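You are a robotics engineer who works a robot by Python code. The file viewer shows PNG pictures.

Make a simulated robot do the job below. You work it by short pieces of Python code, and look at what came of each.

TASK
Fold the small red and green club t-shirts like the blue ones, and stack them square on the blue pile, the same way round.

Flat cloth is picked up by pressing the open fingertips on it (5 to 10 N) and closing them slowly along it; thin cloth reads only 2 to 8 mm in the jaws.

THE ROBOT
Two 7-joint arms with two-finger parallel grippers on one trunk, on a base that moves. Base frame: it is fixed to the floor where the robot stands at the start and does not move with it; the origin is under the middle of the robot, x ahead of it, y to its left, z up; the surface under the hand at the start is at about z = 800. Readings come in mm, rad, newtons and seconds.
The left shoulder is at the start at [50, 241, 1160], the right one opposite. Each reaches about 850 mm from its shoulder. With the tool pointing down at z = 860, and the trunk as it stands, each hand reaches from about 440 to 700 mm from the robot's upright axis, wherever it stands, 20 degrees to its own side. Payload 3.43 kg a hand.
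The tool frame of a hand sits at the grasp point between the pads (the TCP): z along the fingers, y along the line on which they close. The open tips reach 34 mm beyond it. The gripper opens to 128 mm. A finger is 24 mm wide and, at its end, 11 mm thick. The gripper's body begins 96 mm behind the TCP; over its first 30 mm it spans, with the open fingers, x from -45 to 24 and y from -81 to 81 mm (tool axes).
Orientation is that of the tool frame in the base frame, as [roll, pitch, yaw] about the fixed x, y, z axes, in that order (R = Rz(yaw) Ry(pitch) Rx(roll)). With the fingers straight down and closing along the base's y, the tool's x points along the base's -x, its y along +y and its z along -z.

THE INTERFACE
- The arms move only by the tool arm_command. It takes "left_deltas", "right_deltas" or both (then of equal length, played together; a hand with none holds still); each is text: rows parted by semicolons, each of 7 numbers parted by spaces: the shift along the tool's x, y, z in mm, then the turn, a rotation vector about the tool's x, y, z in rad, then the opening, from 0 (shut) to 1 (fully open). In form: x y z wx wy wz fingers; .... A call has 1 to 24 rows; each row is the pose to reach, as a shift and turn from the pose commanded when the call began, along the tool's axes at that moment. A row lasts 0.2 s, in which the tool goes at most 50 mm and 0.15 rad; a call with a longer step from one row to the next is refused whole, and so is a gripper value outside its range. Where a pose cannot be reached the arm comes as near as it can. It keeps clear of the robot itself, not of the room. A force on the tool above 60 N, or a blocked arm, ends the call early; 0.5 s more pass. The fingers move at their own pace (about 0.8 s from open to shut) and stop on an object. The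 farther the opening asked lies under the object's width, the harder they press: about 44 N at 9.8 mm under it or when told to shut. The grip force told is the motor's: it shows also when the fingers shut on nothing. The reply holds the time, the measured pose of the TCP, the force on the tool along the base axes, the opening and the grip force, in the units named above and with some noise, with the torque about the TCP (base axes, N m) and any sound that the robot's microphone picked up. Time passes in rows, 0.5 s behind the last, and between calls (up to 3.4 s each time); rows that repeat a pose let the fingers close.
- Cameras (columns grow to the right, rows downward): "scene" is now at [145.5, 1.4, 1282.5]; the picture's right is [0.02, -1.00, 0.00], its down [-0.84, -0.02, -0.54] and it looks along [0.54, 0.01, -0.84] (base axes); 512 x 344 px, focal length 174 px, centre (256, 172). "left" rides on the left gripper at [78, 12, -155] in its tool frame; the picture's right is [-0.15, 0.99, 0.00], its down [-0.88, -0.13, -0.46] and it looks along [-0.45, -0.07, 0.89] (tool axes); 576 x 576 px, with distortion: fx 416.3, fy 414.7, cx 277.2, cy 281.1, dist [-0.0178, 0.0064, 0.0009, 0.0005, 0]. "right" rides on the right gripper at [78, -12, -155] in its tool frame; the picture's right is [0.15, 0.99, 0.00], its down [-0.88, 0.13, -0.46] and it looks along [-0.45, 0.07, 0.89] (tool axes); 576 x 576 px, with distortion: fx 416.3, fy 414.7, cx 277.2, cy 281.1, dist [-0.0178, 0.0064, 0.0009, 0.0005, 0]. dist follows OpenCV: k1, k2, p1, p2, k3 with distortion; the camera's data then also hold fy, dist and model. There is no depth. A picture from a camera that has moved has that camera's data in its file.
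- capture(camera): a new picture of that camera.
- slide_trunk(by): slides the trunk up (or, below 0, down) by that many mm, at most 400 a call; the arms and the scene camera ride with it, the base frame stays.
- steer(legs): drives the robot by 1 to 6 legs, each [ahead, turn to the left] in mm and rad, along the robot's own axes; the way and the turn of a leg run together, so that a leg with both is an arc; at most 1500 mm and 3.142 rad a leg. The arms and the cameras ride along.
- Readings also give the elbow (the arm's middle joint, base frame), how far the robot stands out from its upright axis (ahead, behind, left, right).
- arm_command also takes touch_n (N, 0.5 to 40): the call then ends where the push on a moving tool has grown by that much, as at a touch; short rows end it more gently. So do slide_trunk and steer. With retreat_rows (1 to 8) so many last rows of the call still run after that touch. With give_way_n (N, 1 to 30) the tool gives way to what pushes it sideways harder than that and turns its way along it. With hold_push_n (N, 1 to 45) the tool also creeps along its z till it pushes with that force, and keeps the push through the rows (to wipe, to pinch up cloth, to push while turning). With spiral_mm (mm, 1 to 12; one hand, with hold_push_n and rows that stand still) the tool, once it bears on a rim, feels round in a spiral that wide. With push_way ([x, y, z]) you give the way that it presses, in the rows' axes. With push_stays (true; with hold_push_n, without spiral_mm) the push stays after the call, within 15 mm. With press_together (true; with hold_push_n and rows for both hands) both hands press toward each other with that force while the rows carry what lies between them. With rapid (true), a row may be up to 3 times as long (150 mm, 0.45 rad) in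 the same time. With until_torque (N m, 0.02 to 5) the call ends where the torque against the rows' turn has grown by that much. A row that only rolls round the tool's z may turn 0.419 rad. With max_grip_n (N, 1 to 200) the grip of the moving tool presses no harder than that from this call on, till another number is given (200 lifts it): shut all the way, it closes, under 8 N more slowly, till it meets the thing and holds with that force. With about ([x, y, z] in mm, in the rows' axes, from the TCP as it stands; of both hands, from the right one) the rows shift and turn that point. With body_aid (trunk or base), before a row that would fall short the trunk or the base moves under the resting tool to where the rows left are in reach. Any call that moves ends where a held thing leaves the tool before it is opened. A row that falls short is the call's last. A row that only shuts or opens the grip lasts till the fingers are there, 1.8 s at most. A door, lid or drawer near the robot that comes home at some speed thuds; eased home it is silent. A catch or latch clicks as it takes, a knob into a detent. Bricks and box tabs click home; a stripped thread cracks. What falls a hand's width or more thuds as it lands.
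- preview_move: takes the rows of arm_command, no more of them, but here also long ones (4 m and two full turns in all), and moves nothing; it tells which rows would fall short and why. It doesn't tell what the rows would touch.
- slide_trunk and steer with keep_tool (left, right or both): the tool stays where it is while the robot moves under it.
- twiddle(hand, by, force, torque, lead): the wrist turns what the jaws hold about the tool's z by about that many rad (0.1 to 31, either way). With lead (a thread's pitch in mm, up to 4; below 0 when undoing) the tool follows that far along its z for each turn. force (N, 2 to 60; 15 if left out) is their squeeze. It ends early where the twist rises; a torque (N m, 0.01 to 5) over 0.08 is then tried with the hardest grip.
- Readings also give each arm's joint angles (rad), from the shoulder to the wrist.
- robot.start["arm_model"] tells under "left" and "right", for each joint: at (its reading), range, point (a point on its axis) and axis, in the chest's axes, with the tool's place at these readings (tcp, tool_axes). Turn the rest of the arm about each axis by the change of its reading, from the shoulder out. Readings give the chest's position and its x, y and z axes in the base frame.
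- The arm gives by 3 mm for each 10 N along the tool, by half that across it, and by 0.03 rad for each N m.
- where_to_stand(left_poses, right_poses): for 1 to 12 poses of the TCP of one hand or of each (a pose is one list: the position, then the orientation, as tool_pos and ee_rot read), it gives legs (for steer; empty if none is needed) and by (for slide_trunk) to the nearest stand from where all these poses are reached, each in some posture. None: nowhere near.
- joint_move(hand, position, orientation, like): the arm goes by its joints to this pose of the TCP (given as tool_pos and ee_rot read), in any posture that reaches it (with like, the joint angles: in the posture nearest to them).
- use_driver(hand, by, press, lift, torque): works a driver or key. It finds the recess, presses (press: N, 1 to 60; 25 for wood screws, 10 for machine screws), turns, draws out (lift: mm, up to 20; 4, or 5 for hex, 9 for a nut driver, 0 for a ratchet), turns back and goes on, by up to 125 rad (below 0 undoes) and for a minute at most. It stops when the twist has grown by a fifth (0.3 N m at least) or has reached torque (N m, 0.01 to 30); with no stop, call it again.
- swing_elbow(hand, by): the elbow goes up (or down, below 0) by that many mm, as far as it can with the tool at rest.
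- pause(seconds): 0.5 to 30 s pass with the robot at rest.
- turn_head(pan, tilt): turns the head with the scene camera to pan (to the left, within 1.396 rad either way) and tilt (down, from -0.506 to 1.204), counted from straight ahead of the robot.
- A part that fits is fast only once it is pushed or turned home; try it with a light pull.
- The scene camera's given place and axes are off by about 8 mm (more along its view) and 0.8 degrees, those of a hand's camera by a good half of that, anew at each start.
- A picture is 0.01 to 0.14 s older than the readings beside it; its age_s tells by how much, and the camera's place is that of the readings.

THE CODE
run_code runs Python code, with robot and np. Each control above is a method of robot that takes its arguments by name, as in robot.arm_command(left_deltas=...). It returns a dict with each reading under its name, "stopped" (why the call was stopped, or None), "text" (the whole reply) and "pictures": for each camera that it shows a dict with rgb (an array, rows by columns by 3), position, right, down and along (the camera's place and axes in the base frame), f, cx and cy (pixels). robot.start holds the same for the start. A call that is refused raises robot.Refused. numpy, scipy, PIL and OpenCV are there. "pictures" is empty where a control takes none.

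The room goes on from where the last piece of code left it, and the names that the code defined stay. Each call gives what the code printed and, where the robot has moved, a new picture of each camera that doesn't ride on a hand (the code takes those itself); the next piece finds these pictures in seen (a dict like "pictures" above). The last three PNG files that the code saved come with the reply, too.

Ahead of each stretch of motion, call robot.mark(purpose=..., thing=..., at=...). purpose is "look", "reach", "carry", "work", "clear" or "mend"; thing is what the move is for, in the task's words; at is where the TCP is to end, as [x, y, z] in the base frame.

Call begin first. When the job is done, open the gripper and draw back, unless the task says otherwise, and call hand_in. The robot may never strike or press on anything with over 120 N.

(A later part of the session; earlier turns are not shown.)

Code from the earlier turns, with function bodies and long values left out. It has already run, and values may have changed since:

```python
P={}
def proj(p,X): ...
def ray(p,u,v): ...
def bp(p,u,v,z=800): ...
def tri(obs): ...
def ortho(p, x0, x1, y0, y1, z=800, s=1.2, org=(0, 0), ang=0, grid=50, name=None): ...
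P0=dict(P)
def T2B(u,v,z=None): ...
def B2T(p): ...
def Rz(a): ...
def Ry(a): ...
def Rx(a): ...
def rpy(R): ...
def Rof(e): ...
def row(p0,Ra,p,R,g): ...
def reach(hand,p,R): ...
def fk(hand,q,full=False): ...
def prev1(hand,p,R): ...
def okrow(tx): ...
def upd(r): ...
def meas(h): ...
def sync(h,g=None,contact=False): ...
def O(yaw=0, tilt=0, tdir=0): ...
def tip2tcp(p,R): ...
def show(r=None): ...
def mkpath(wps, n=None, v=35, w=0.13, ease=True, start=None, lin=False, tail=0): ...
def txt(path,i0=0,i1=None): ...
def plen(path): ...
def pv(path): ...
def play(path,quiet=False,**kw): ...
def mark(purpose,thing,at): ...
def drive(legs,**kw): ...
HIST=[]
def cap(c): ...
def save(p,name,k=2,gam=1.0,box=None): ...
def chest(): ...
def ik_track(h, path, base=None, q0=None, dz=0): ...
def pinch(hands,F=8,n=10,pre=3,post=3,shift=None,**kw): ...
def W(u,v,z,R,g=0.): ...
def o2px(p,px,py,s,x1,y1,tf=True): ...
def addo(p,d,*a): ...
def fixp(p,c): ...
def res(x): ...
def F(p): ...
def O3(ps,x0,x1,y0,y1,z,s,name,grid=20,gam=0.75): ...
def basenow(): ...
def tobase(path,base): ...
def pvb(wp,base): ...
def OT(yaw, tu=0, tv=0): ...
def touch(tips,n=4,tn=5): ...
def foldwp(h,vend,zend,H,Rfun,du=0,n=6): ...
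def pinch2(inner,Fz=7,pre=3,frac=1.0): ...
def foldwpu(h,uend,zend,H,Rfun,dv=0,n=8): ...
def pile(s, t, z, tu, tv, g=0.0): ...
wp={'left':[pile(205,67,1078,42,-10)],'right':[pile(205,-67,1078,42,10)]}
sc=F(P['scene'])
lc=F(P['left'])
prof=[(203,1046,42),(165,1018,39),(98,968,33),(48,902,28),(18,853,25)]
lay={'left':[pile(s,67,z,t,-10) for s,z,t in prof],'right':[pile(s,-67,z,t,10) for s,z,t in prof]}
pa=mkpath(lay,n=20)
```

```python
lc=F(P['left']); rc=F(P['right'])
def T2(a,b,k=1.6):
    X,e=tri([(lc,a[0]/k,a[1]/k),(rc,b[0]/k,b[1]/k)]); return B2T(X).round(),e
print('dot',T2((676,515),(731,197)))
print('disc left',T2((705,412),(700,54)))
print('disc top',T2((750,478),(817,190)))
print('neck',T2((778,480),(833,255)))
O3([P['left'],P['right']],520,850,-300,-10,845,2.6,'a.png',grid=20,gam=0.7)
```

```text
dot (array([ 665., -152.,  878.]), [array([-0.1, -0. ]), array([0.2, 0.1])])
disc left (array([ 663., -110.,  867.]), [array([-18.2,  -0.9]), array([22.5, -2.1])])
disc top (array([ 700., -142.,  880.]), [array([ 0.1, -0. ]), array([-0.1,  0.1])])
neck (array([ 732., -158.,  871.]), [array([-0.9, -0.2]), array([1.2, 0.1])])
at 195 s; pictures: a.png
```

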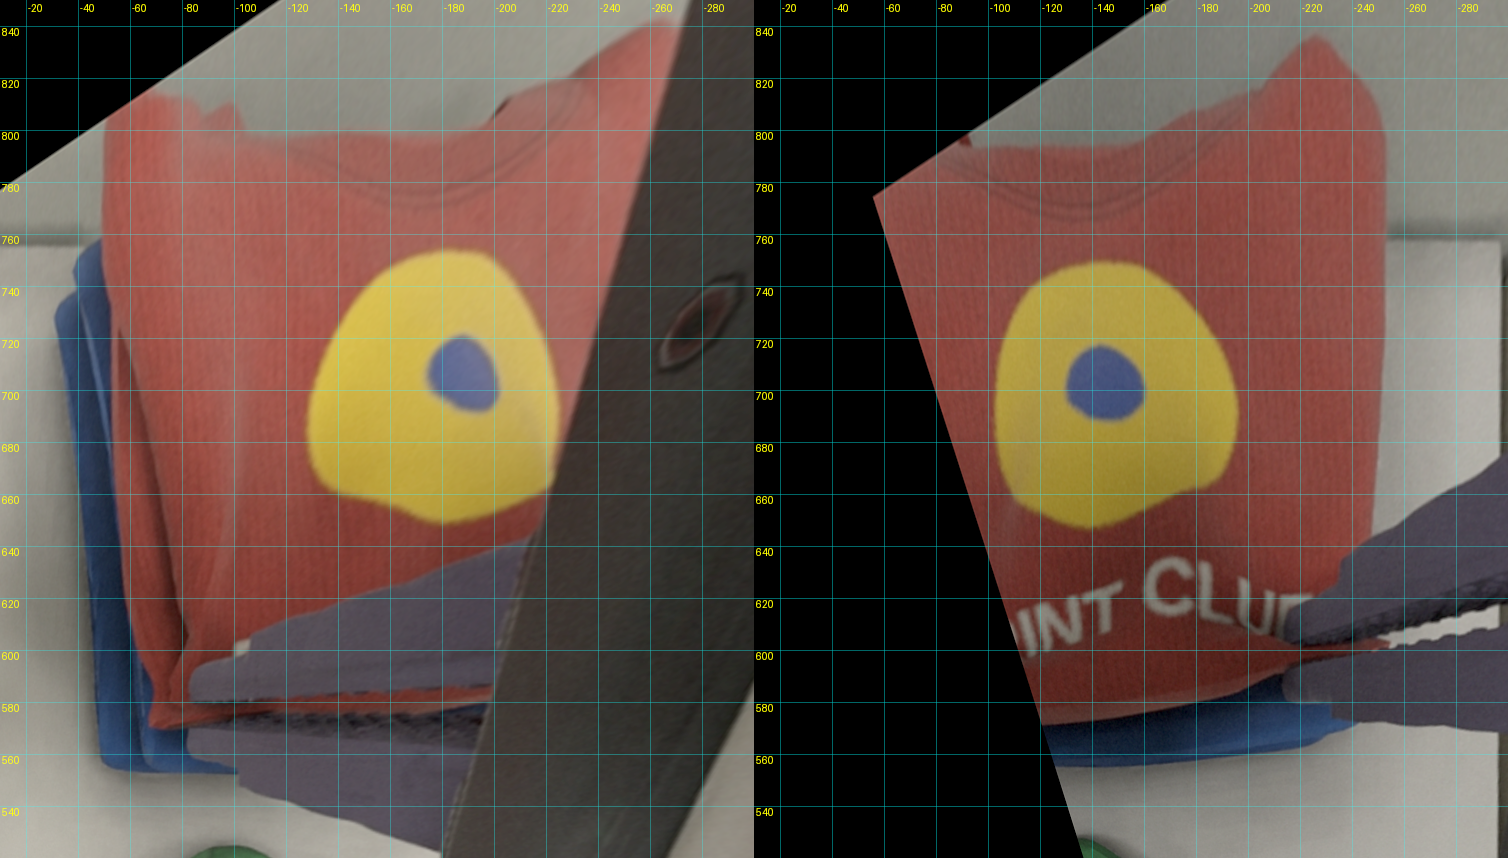

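```python
g3=32/128
a={h:[pile(15,t,854,25,tv,g3),pile(10,t,855,25,tv,g3),pile(4,t,856,25,tv,g3),pile(-4,t,858,25,tv,g3)] for h,t,tv in(('left',67,-10),('right',-67,10))}
b=mkpath({'left':[pile(-10,70,885,22,-10,g3),W(560,20,950,OT(-60,15,-15),0.7),W(590,90,965,OT(-70,10,-25),1.0)],
          'right':[pile(-10,-70,885,22,10,g3),W(580,-200,945,OT(-45,12,5),0.7),W(630,-165,975,O(7,5,7),1.0)]},start={h:a[h][-1] for h in a},v=30)
pa={h:a[h]+b[h] for h in a}
if pv(pa):
    mark('clear','red club t-shirt',pa['right'][-1][0])
    play(pa)
    for c in('scene','left','right'): cap(c)
    save(P['left'],'a.png',1.8,0.7); save(P['right'],'b.png',1.8,0.65); save(P['scene'],'c.png',8,0.8,box=(200,70,360,210))
```

```text
20 rows: every row is in reach
left tcp [584.5 104.7 995.7] tip [590.3  90.5 965.3] F [-1.8, 2.8, 2.2] gap 126.8 grip 0.0 q [ 1.4   0.78 -1.2   1.94  1.41 -1.39  0.28] elb [ 497.  489. 1127.]
right tcp [ 626.9 -166.1 1008.5] tip [ 630.  -165.7  974.6] F [-1.2, -0.4, 0.6] gap 126.4 grip 0.1 q [ 1.76  0.23 -1.66  0.86 -1.41  1.56 -2.98] elb [ 313. -233. 1216.]
t 203.6 base(T) [ 81.5 164.4] -19.6 chest z 1160.7
>> left joints allow a turn about the tool's z of: [3.316, -2.967]
>> right joints allow a turn about the tool's z of: [6.109, 0.0]
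at 204 s; pictures: scene, a.png, b.png, c.png
```

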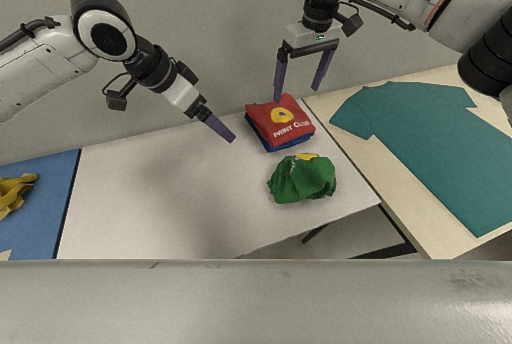

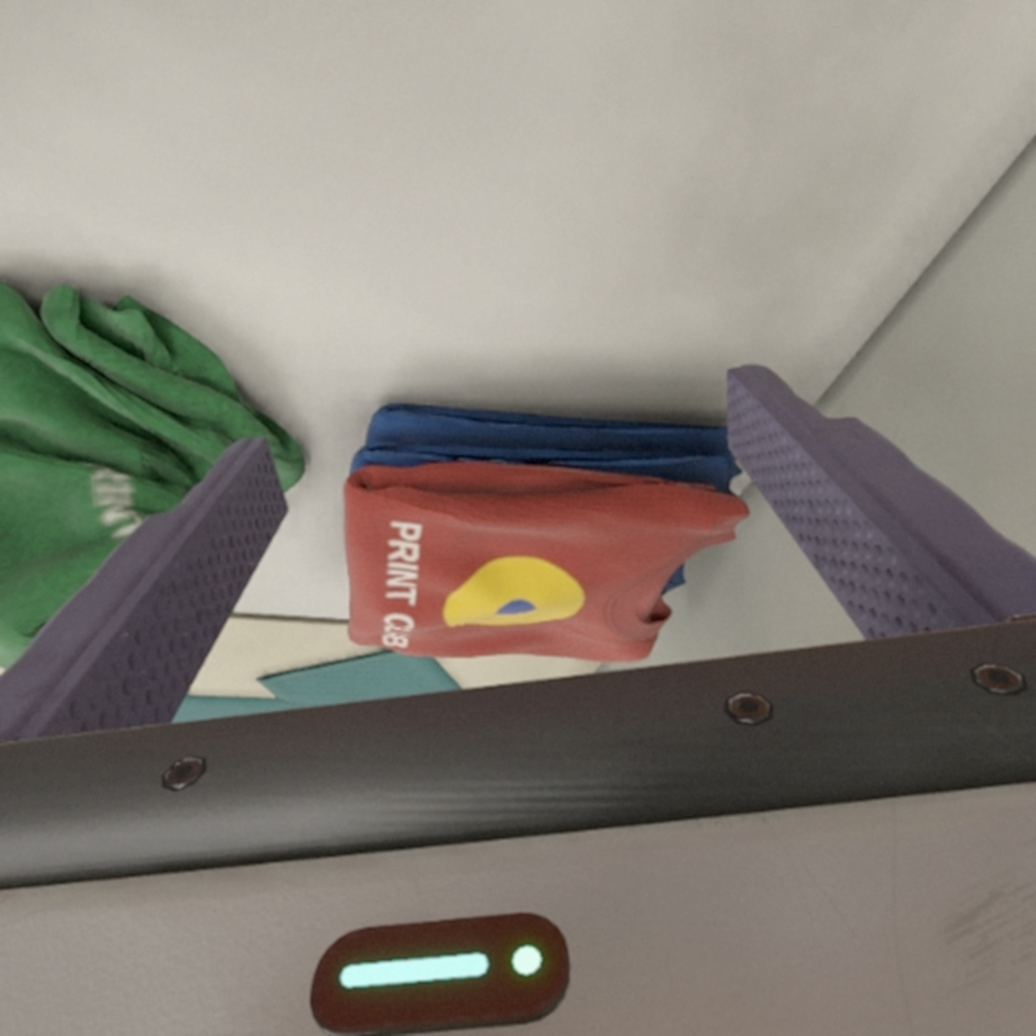

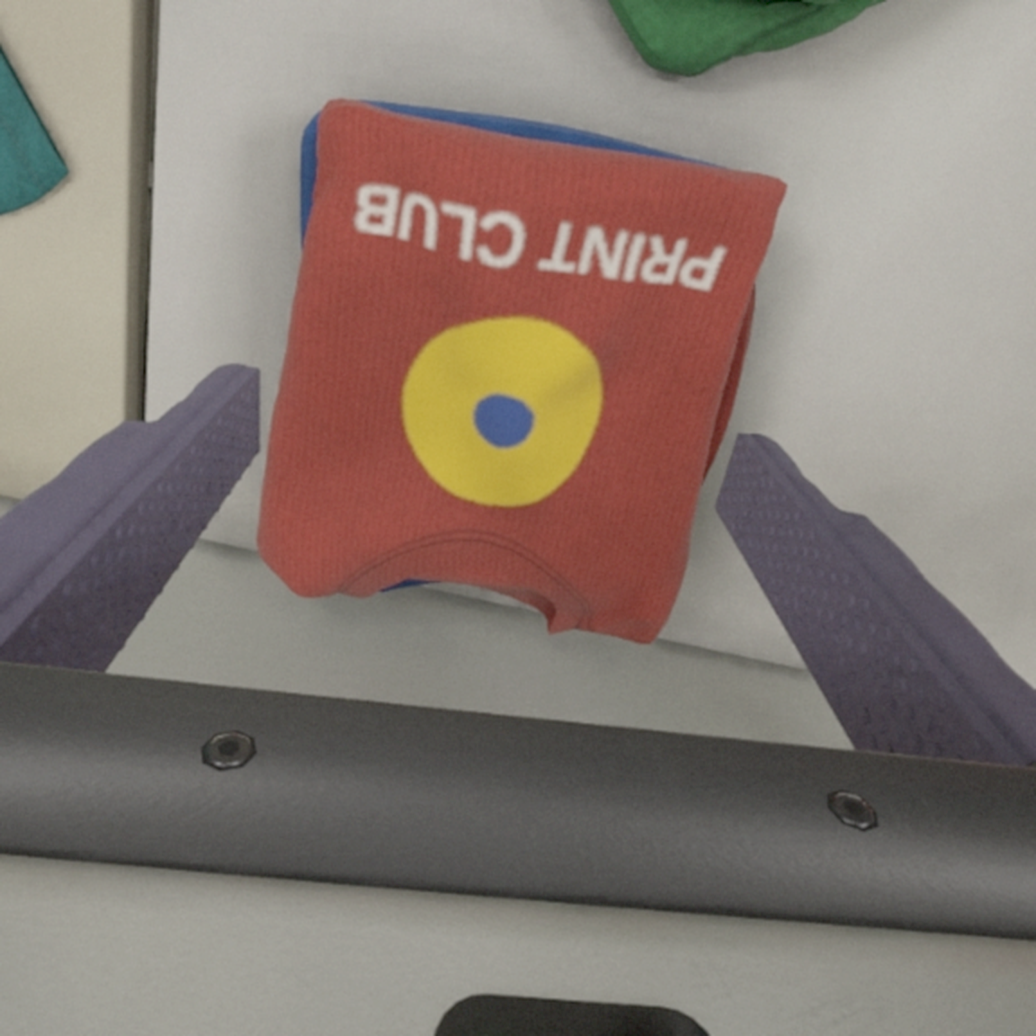

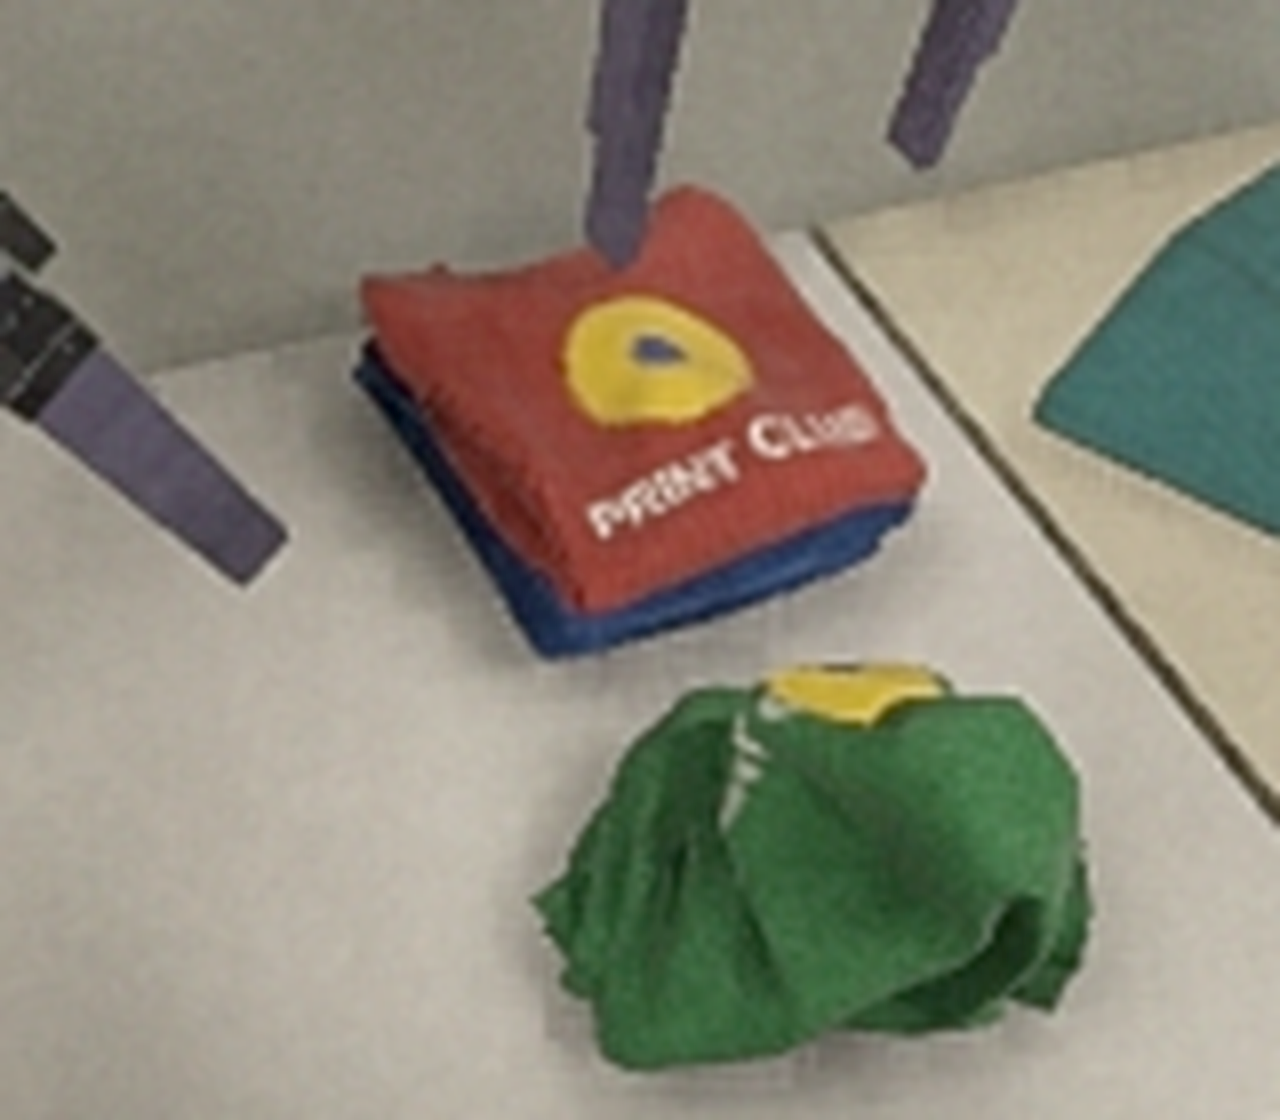

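```python
lc=F(P['left']); rc=F(P['right']); sc=F(P['scene'])
def T3(l=None,r=None,s=None,k=1.8,so=(200,70,8)):
    ob=[]
    if l: ob.append((lc,(l[0]+.5)/k-.5,(l[1]+.5)/k-.5))
    if r: ob.append((rc,(r[0]+.5)/k-.5,(r[1]+.5)/k-.5))
    if s: ob.append((sc,so[0]+(s[0]+.5)/so[2]-.5,so[1]+(s[1]+.5)/so[2]-.5))
    X,e=tri(ob); return B2T(X).round(),[list(a) for a in e]
print('dot',T3((516,607),(504,420),(657,348)))
print('near-left',T3((348,483),(786,185),(583,610)))
print('near-right',T3((352,640),(326,102),(926,480)))
print('far-left',T3((748,512),(652,642),(362,278)))
print('far-right',T3((648,658),(300,596),(680,186)))
print('P',T3((392,524),(724,248),(598,537)))
print('spike-left',T3((736,538),(552,632),(440,266)))
O3([P['right'],P0['scene']],520,850,-300,-10,850,2.6,'a.png',grid=20,gam=0.7)
```

```text
dot (array([ 668., -152.,  878.]), [[np.float64(-0.0), np.float64(0.7)], [np.float64(-0.2), np.float64(0.9)], [np.float64(-0.1), np.float64(0.3)]])
near-left (array([557., -73., 853.]), [[np.float64(-0.2), np.float64(-1.2)], [np.float64(0.7), np.float64(0.2)], [np.float64(0.3), np.float64(-0.3)]])
near-right (array([ 574., -243.,  858.]), [[np.float64(-0.9), np.float64(-1.2)], [np.float64(-0.6), np.float64(-0.4)], [np.float64(-0.0), np.float64(-0.5)]])
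far-left (array([773., -45., 869.]), [[np.float64(-0.3), np.float64(0.1)], [np.float64(-0.2), np.float64(0.4)], [np.float64(-0.1), np.float64(0.1)]])
far-right (array([ 788., -221.,  872.]), [[np.float64(-0.3), np.float64(-0.7)], [np.float64(0.5), np.float64(0.4)], [np.float64(0.2), np.float64(-0.2)]])
P (array([582., -89., 865.]), [[np.float64(-0.1), np.float64(-1.2)], [np.float64(0.9), np.float64(0.3)], [np.float64(0.4), np.float64(-0.3)]])
spike-left (array([794., -91., 852.]), [[np.float64(-1.4), np.float64(-0.6)], [np.float64(-0.7), np.float64(0.1)], [np.float64(-0.3), np.float64(-0.3)]])
at 204 s; pictures: a.png
```

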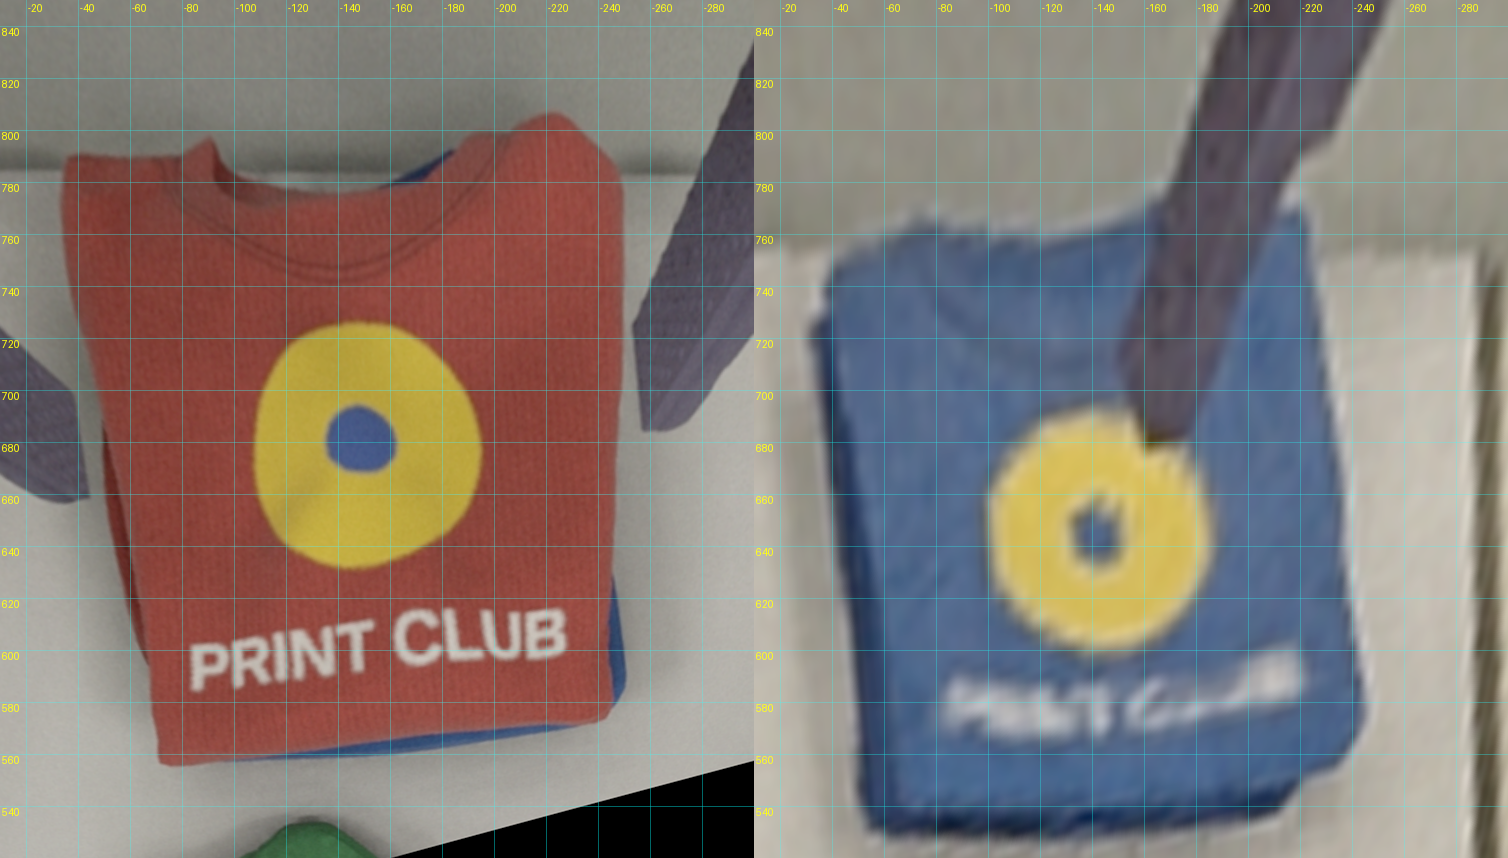

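```python
save(P['left'],'a.png',5.5,0.6,box=(0,140,200,400))
hs=[p for p in HIST if p['cam']=='right' and abs(p['t']-101.5)<0.3]
print([(i,p['cam'],p['t']) for i,p in enumerate(HIST)][-60:])
lp=[p for p in HIST if p['cam']=='left'][-2]
save(lp,'b.png',4,0.6,box=(0,90,220,430))
save(HIST[2],'c.png',4,0.55,box=(0,0,300,200))
```

```text
[(38, 'scene', 93.5), (39, 'left', 93.5), (40, 'right', 93.5), (41, 'scene', 97.6), (42, 'left', 97.6), (43, 'right', 97.6), (44, 'scene', 101.5), (45, 'left', 101.5), (46, 'right', 101.5), (47, 'scene', 106.0), (48, 'left', 106.0), (49, 'right', 106.0), (50, 'scene', 110.5), (51, 'left', 110.5), (52, 'right', 110.5), (53, 'scene', 114.6), (54, 'left', 114.6), (55, 'right', 114.6), (56, 'scene', 118.8), (57, 'left', 118.8), (58, 'right', 118.8), (59, 'left', 120.9), (60, 'scene', 124.7), (61, 'left', 124.7), (62, 'scene', 132.9), (63, 'left', 132.9), (64, 'right', 132.9), (65, 'scene', 137.9), (66, 'left', 137.9), (67, 'right', 137.9), (68, 'scene', 142.0), (69, 'left', 142.0), (70, 'right', 142.0), (71, 'scene', 144.8), (72, 'left', 144.8), (73, 'right', 144.8), (74, 'scene', 152.6), (75, 'left', 152.6), (76, 'right', 152.6), (77, 'scene', 161.8), (78, 'left', 161.8), (79, 'right', 161.8), (80, 'left', 163.7), (81, 'right', 163.7), (82, 'scene', 172.0), (83, 'left', 172.0), (84, 'right', 172.0), (85, 'scene', 175.4), (86, 'left', 175.4), (87, 'right', 175.4), (88, 'scene', 179.1), (89, 'scene', 184.6), (90, 'left', 184.6), (91, 'right', 184.6), (92, 'scene', 192.6), (93, 'left', 192.6), (94, 'right', 192.6), (95, 'scene', 203.6), (96, 'left', 203.6), (97, 'right', 203.6)]
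at 204 s; pictures: a.png, b.png, c.png
```

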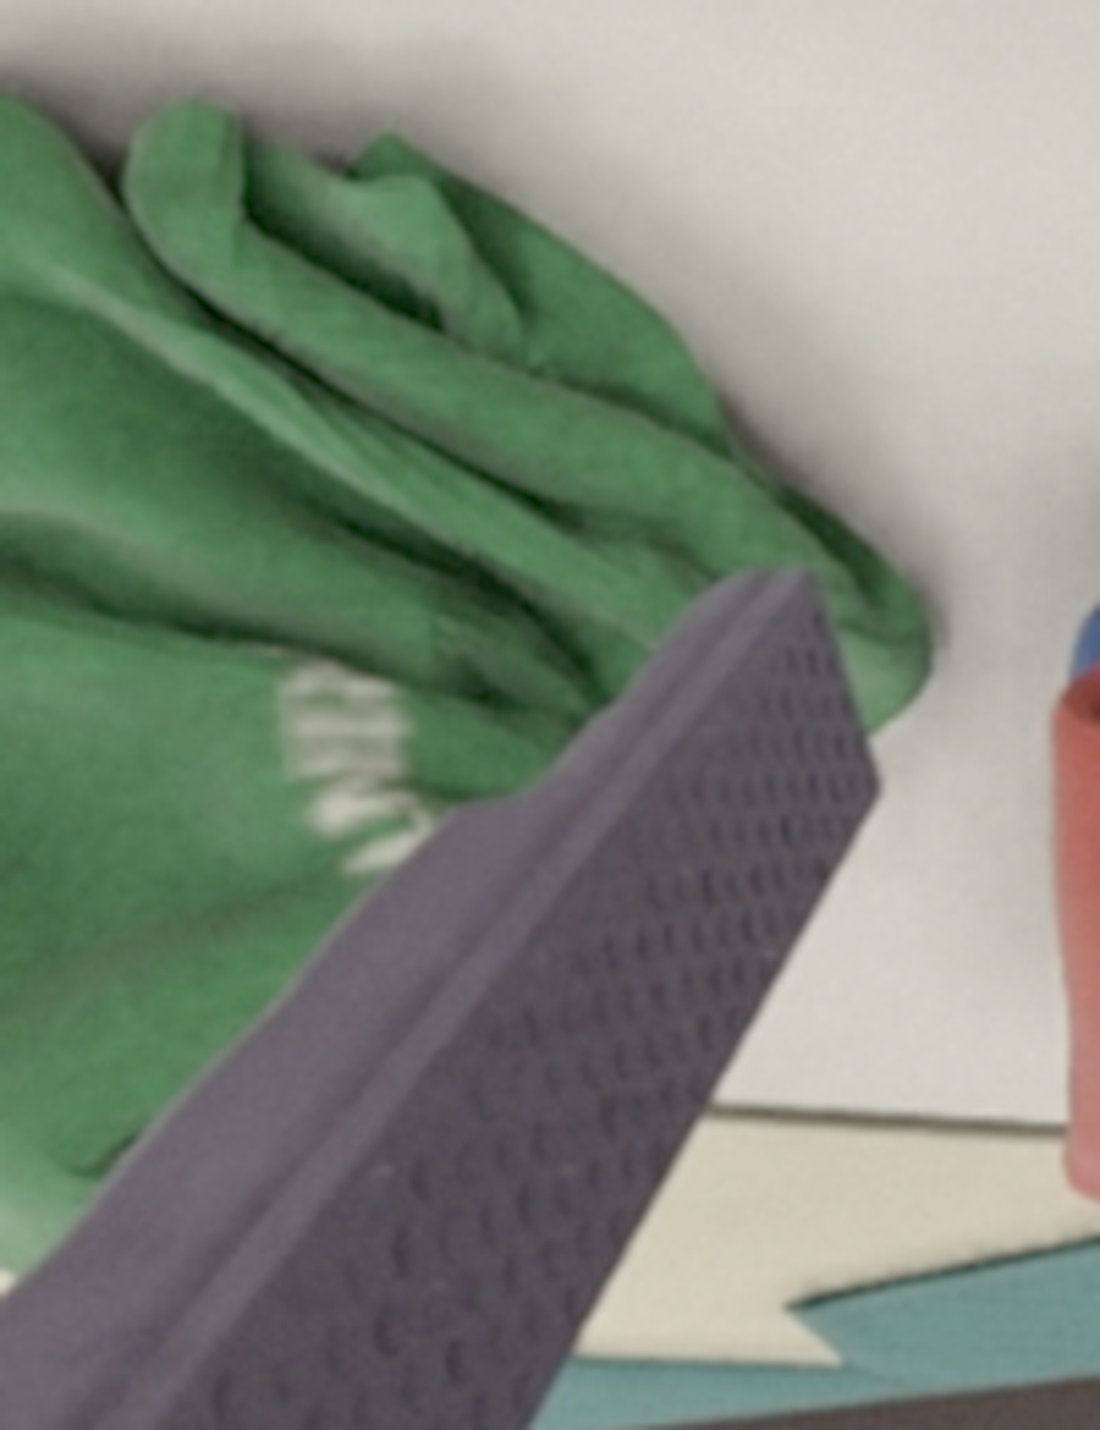

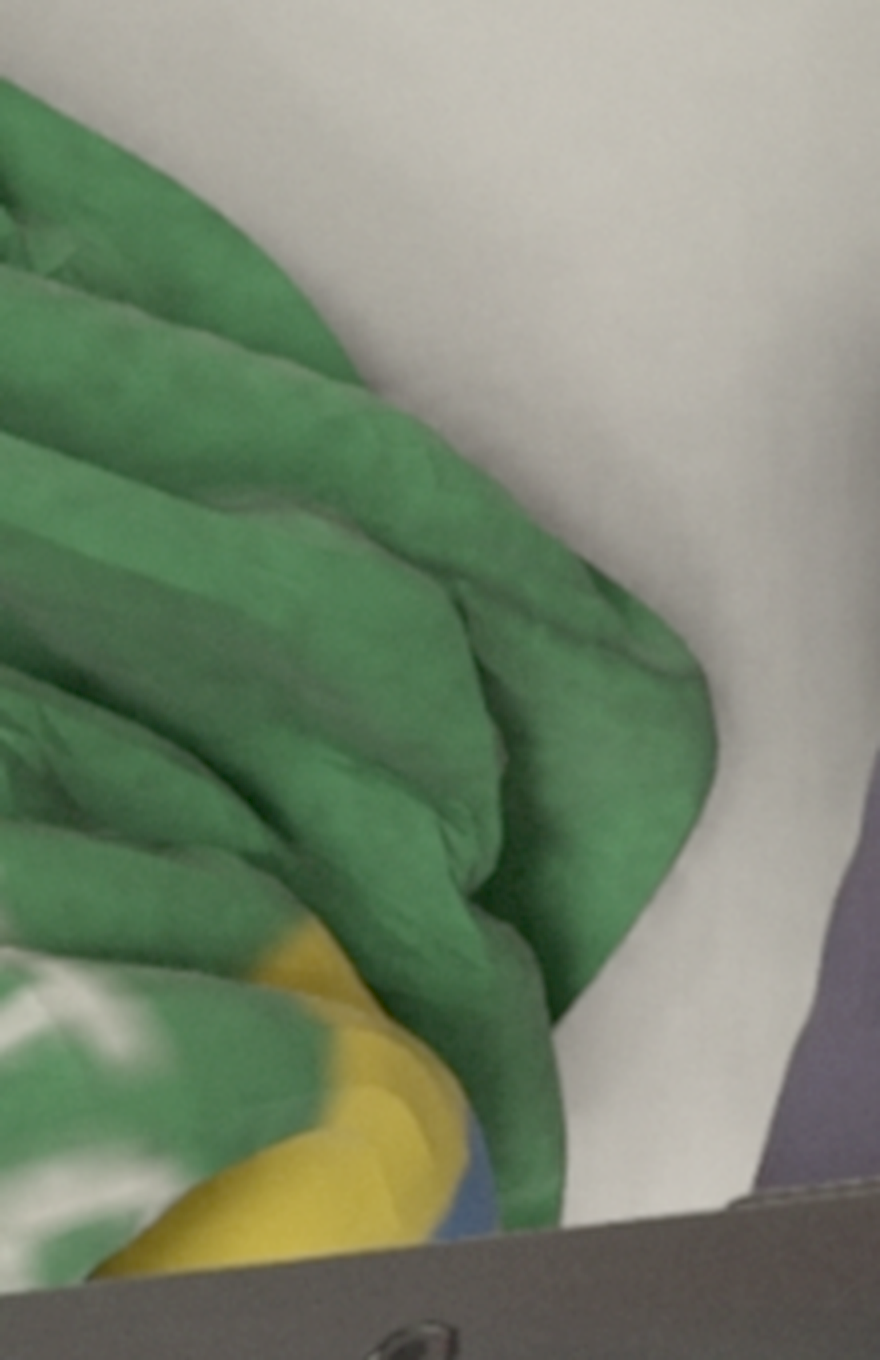

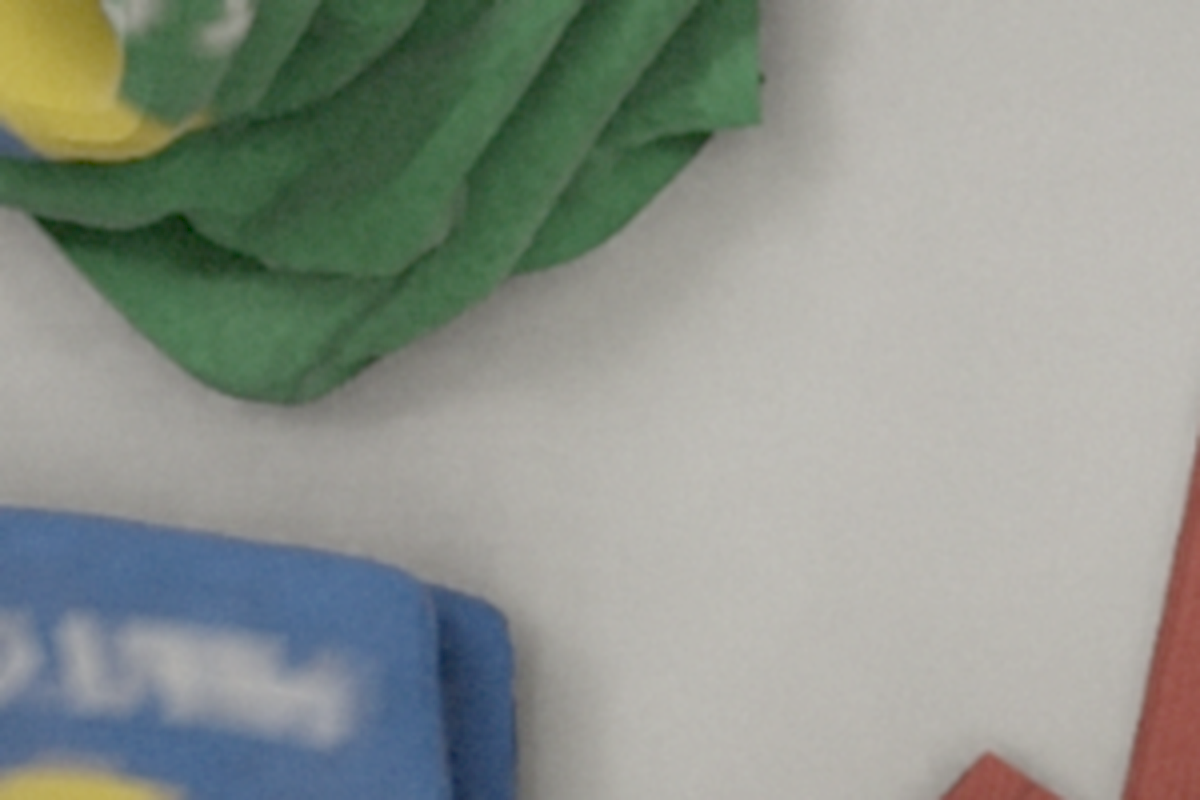

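```python
RP=O(-5,14,-5); g=36/128
mark('work','red club t-shirt: pat it flat',tip2tcp([682,-150,850],RP))
pa=mkpath({'right':[W(675,-151,900,RP,g),W(682,-150,872,RP,g)]},v=30)
if pv(pa):
    play(pa,quiet=True)
    r=touch({'right':(682,-150,835)},n=6,tn=9)
    cap('left'); save(P['left'],'a.png',1.8,0.7)
    pa=mkpath({'right':[W(682,-150,890,RP,g),W(600,-190,965,O(-15,5,-5),0.7),W(440,-215,985,O(-30,0),1.0)]},v=35)
    if pv(pa):
        mark('reach','green club t-shirt',[410,-240,836])
        play(pa)
        for c in('scene','left','right'): cap(c)
        save(P['left'],'b.png',1.8,0.7); save(P['right'],'c.png',2,0.6)
```

```text
6 rows: every row is in reach
left tcp [584.  104.8 995.8] tip [589.8  90.7 965.4] F [-0.2, 1.1, 3.7] gap 126.8 grip 0.2 q [ 1.4   0.78 -1.2   1.94  1.41 -1.39  0.28] elb [ 497.  489. 1127.]
right tcp [ 674.3 -149.3  887.6] tip [ 682.6 -150.   854.6] F [0.6, 1.1, 3.2] gap 36.2 grip 0.0 q [ 1.56  0.16 -1.73  0.82 -1.57  1.22 -2.73] elb [ 328. -214. 1153.]
t 207.1 base(T) [ 81.5 164.4] -19.6 chest z 1160.6
11 rows: every row is in reach
left tcp [584.5 104.7 995.7] tip [590.3  90.5 965.3] F [0.5, 3.0, 3.5] gap 126.8 grip 0.1 q [ 1.4   0.78 -1.2   1.94  1.41 -1.4   0.28] elb [ 497.  489. 1127.]
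right tcp [ 439.3 -215.9 1017.9] tip [ 439.5 -215.8  983.9] F [0.6, -0.3, 0.0] gap 125.6 grip 0.0 q [ 1.88  0.84 -1.68  1.74 -1.35  1.65 -2.07] elb [ 174. -357. 1225.]
t 209.8 base(T) [ 81.5 164.4] -19.6 chest z 1160.4
>> right joints allow a turn about the tool's z of: [5.236, -0.873]
at 210 s; pictures: scene, a.png, b.png, c.png
```

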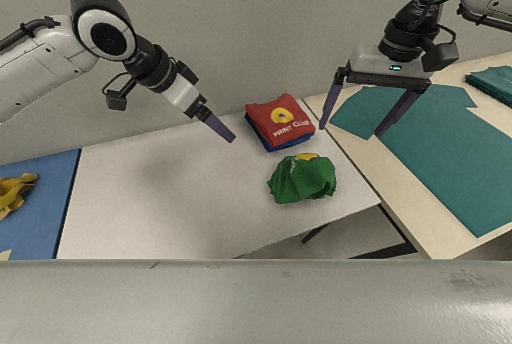

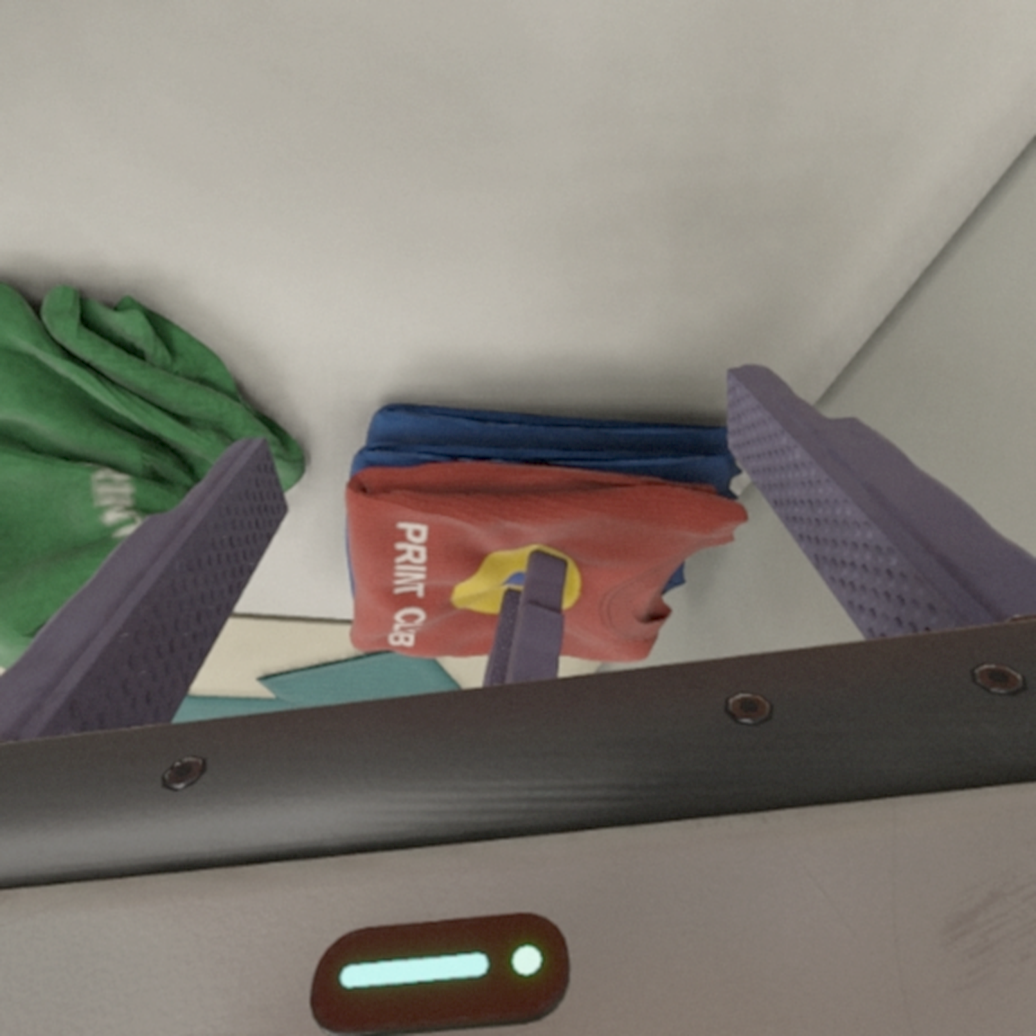

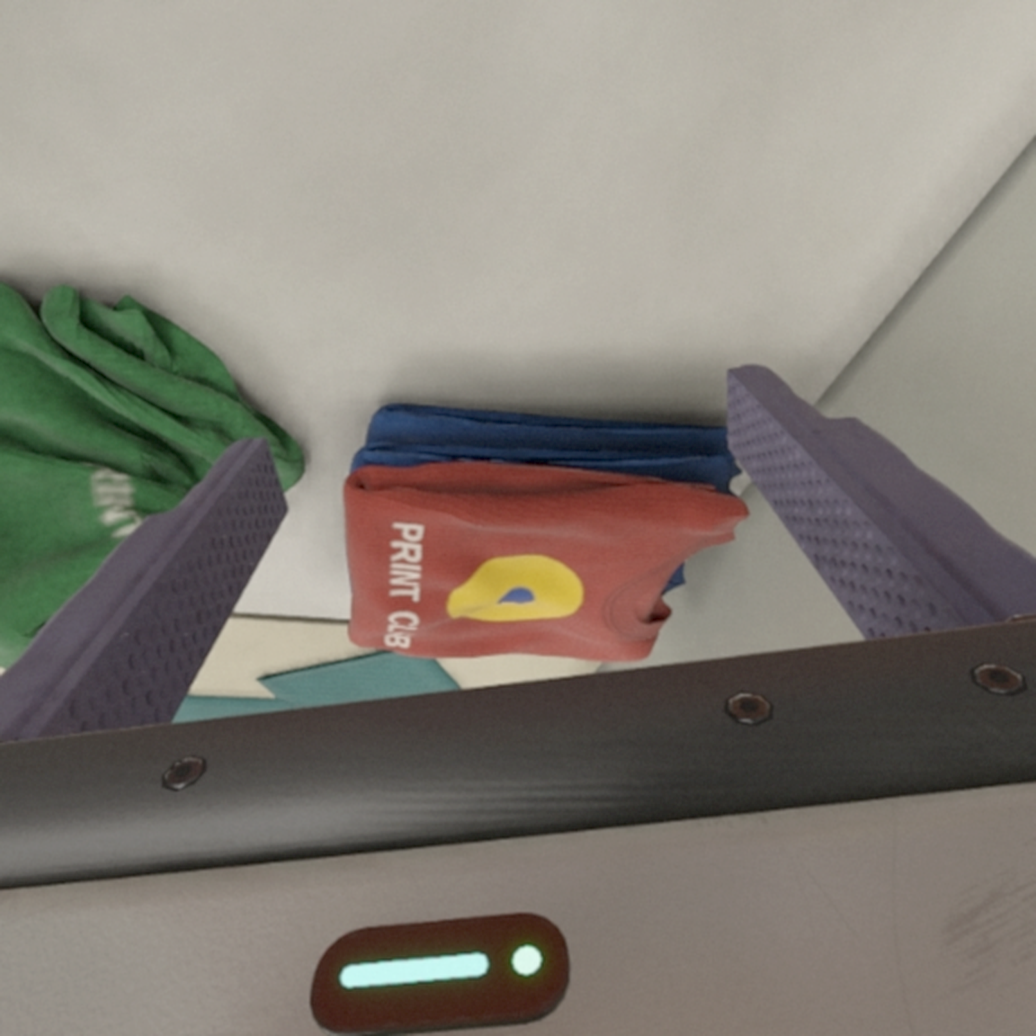

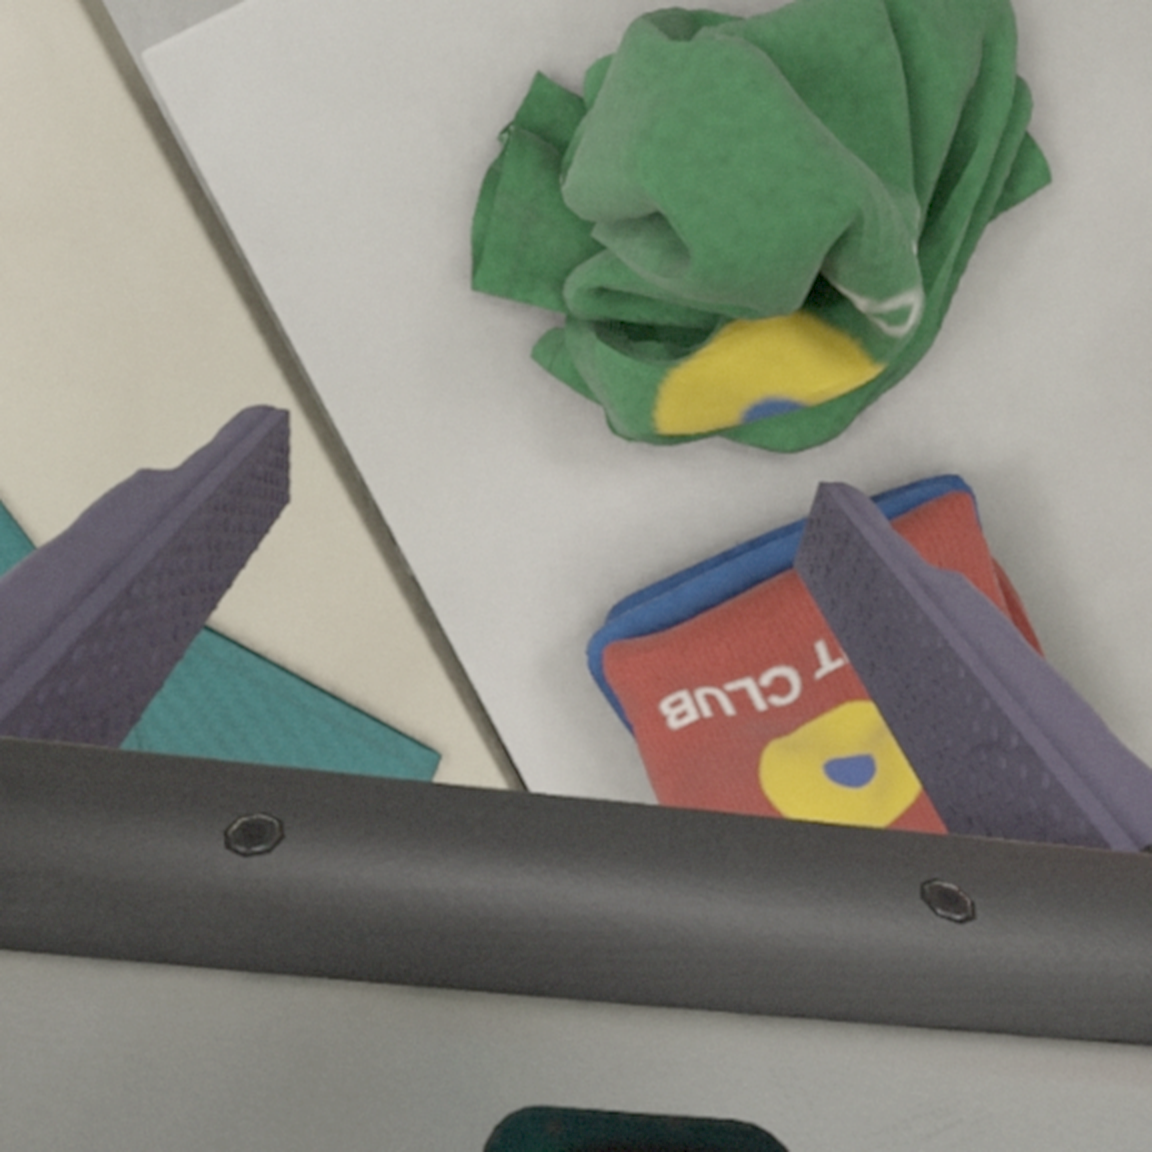

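```python
rc=F(P['right']); r0=F(P0['right']); lc=F(P['left']); sc=F(P['scene']); s0=F(P0['scene'])
def TT(*ob):
    X,e=tri(ob); return B2T(X).round(),[[float(b) for b in a] for a in e]
print('A',TT((rc,472/2,290/2),(r0,95/2,40/2),(s0,280+858/10,100+1055/10)))
print('B',TT((rc,540/2,72/2),(s0,280+675/10,100+1212/10)))
print('kink',TT((rc,505/2,135/2),(s0,280+755/10,100+1175/10)))
print('L',TT((rc,1050/2,182/2),(r0,545/2,344/2),(F(P0['left']),160/2,522/2)))
print('C',TT((rc,533/2,355/2),(r0,110/2,135/2)))
save(P['right'],'a.png',4,0.55,box=(215,0,555,240))
O3([P['right']],320,560,-290,30,806,4,'b.png',grid=20,gam=0.6)
```

```text
A (array([ 409., -239.,  800.]), [[-1.0, -1.4], [-1.8, 0.3], [-0.6, -0.2]])
B (array([ 345., -182.,  806.]), [[-2.2, -1.0], [-0.5, -0.6]])
kink (array([ 360., -203.,  809.]), [[-2.2, -1.0], [-0.5, -0.5]])
L (array([454.,  -8., 815.]), [[0.8, -1.7], [-1.6, 0.1], [0.5, 0.3]])
C (array([ 444., -225.,  803.]), [[-0.3, -1.4], [-0.6, 1.3]])
at 210 s; pictures: a.png, b.png
```

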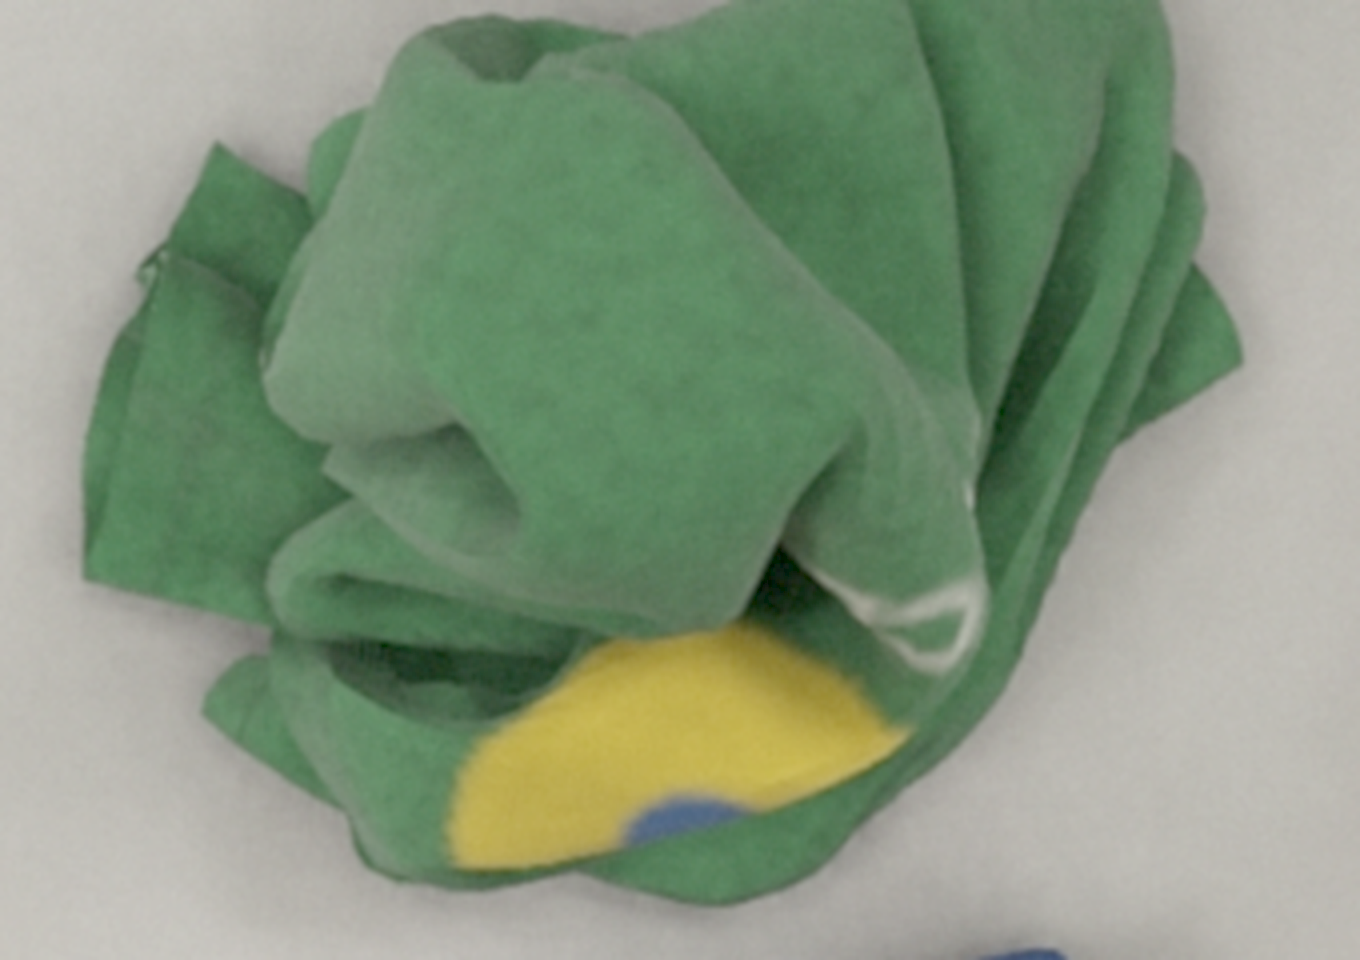

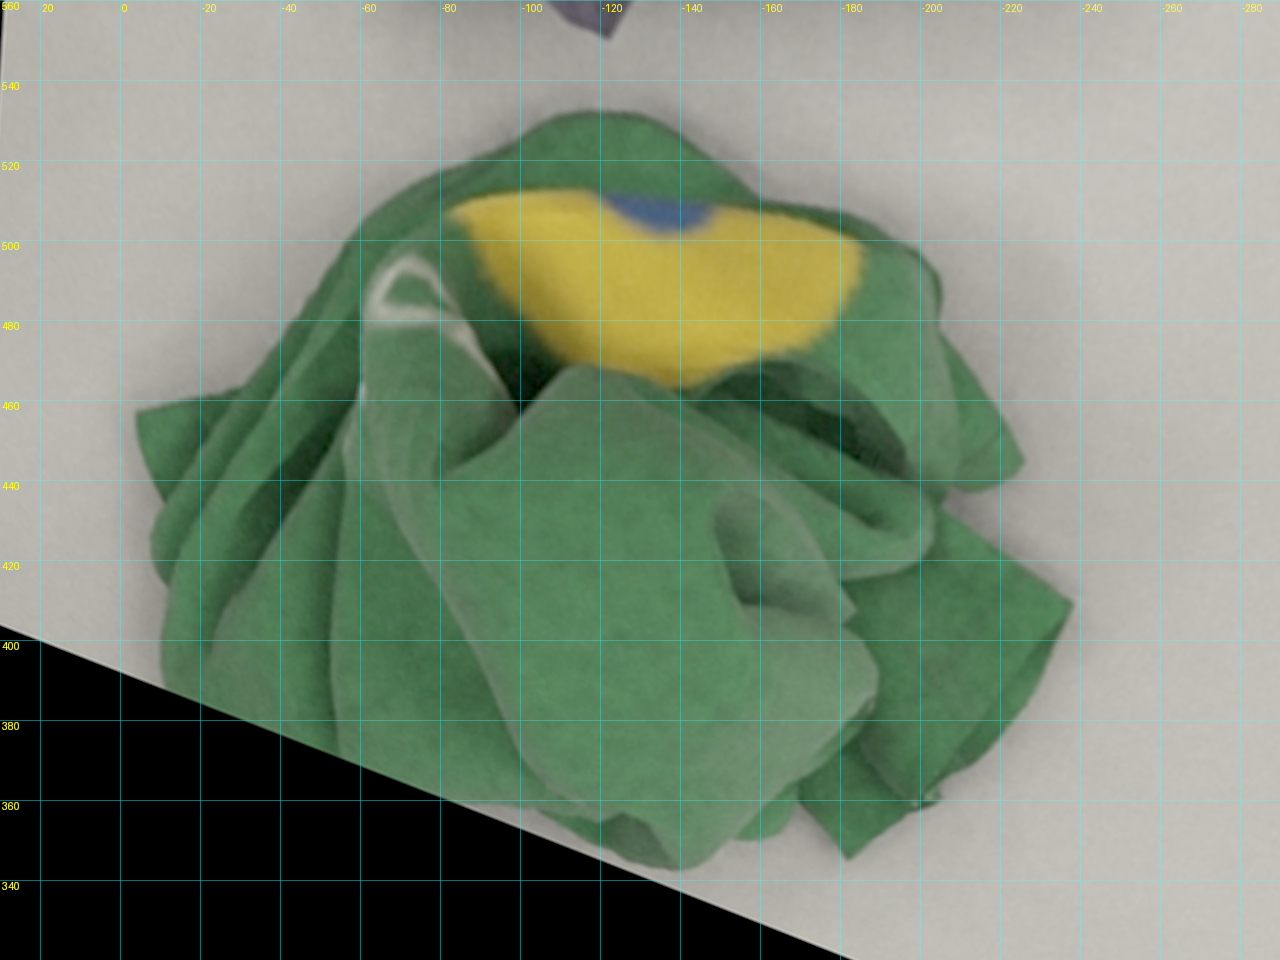

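```python
g30=30/128
mark('reach','green club t-shirt, sleeve',[402,-217,836])
wp={'right':[W(408,-222,900,O(-78),0.45),W(402,-218,835,O(-90),g30)],'left':[W(560,200,985,OT(-60,15,-25),0.9),W(520,300,1000,O(-50,40,-50),0.8)]}
pa=mkpath(wp,v=32)
if pv(pa):
    play(pa)
    cap('right'); save(P['right'],'a.png',1.6,0.6); O3([P['right']],340,480,-280,-140,804,6,'b.png',grid=20,gam=0.6)
```

```text
12 rows: left hand would fall short: row 11, 12 (row 11: joint 4 at its end (1 is at the shoulder); short by 16.0 mm and 0.035 rad; the last pose is in reach with the trunk moved by -50.0 mm; with body_aid the robot looks for a place from which the rows are in reach)
at 210 s; pictures: scene
```

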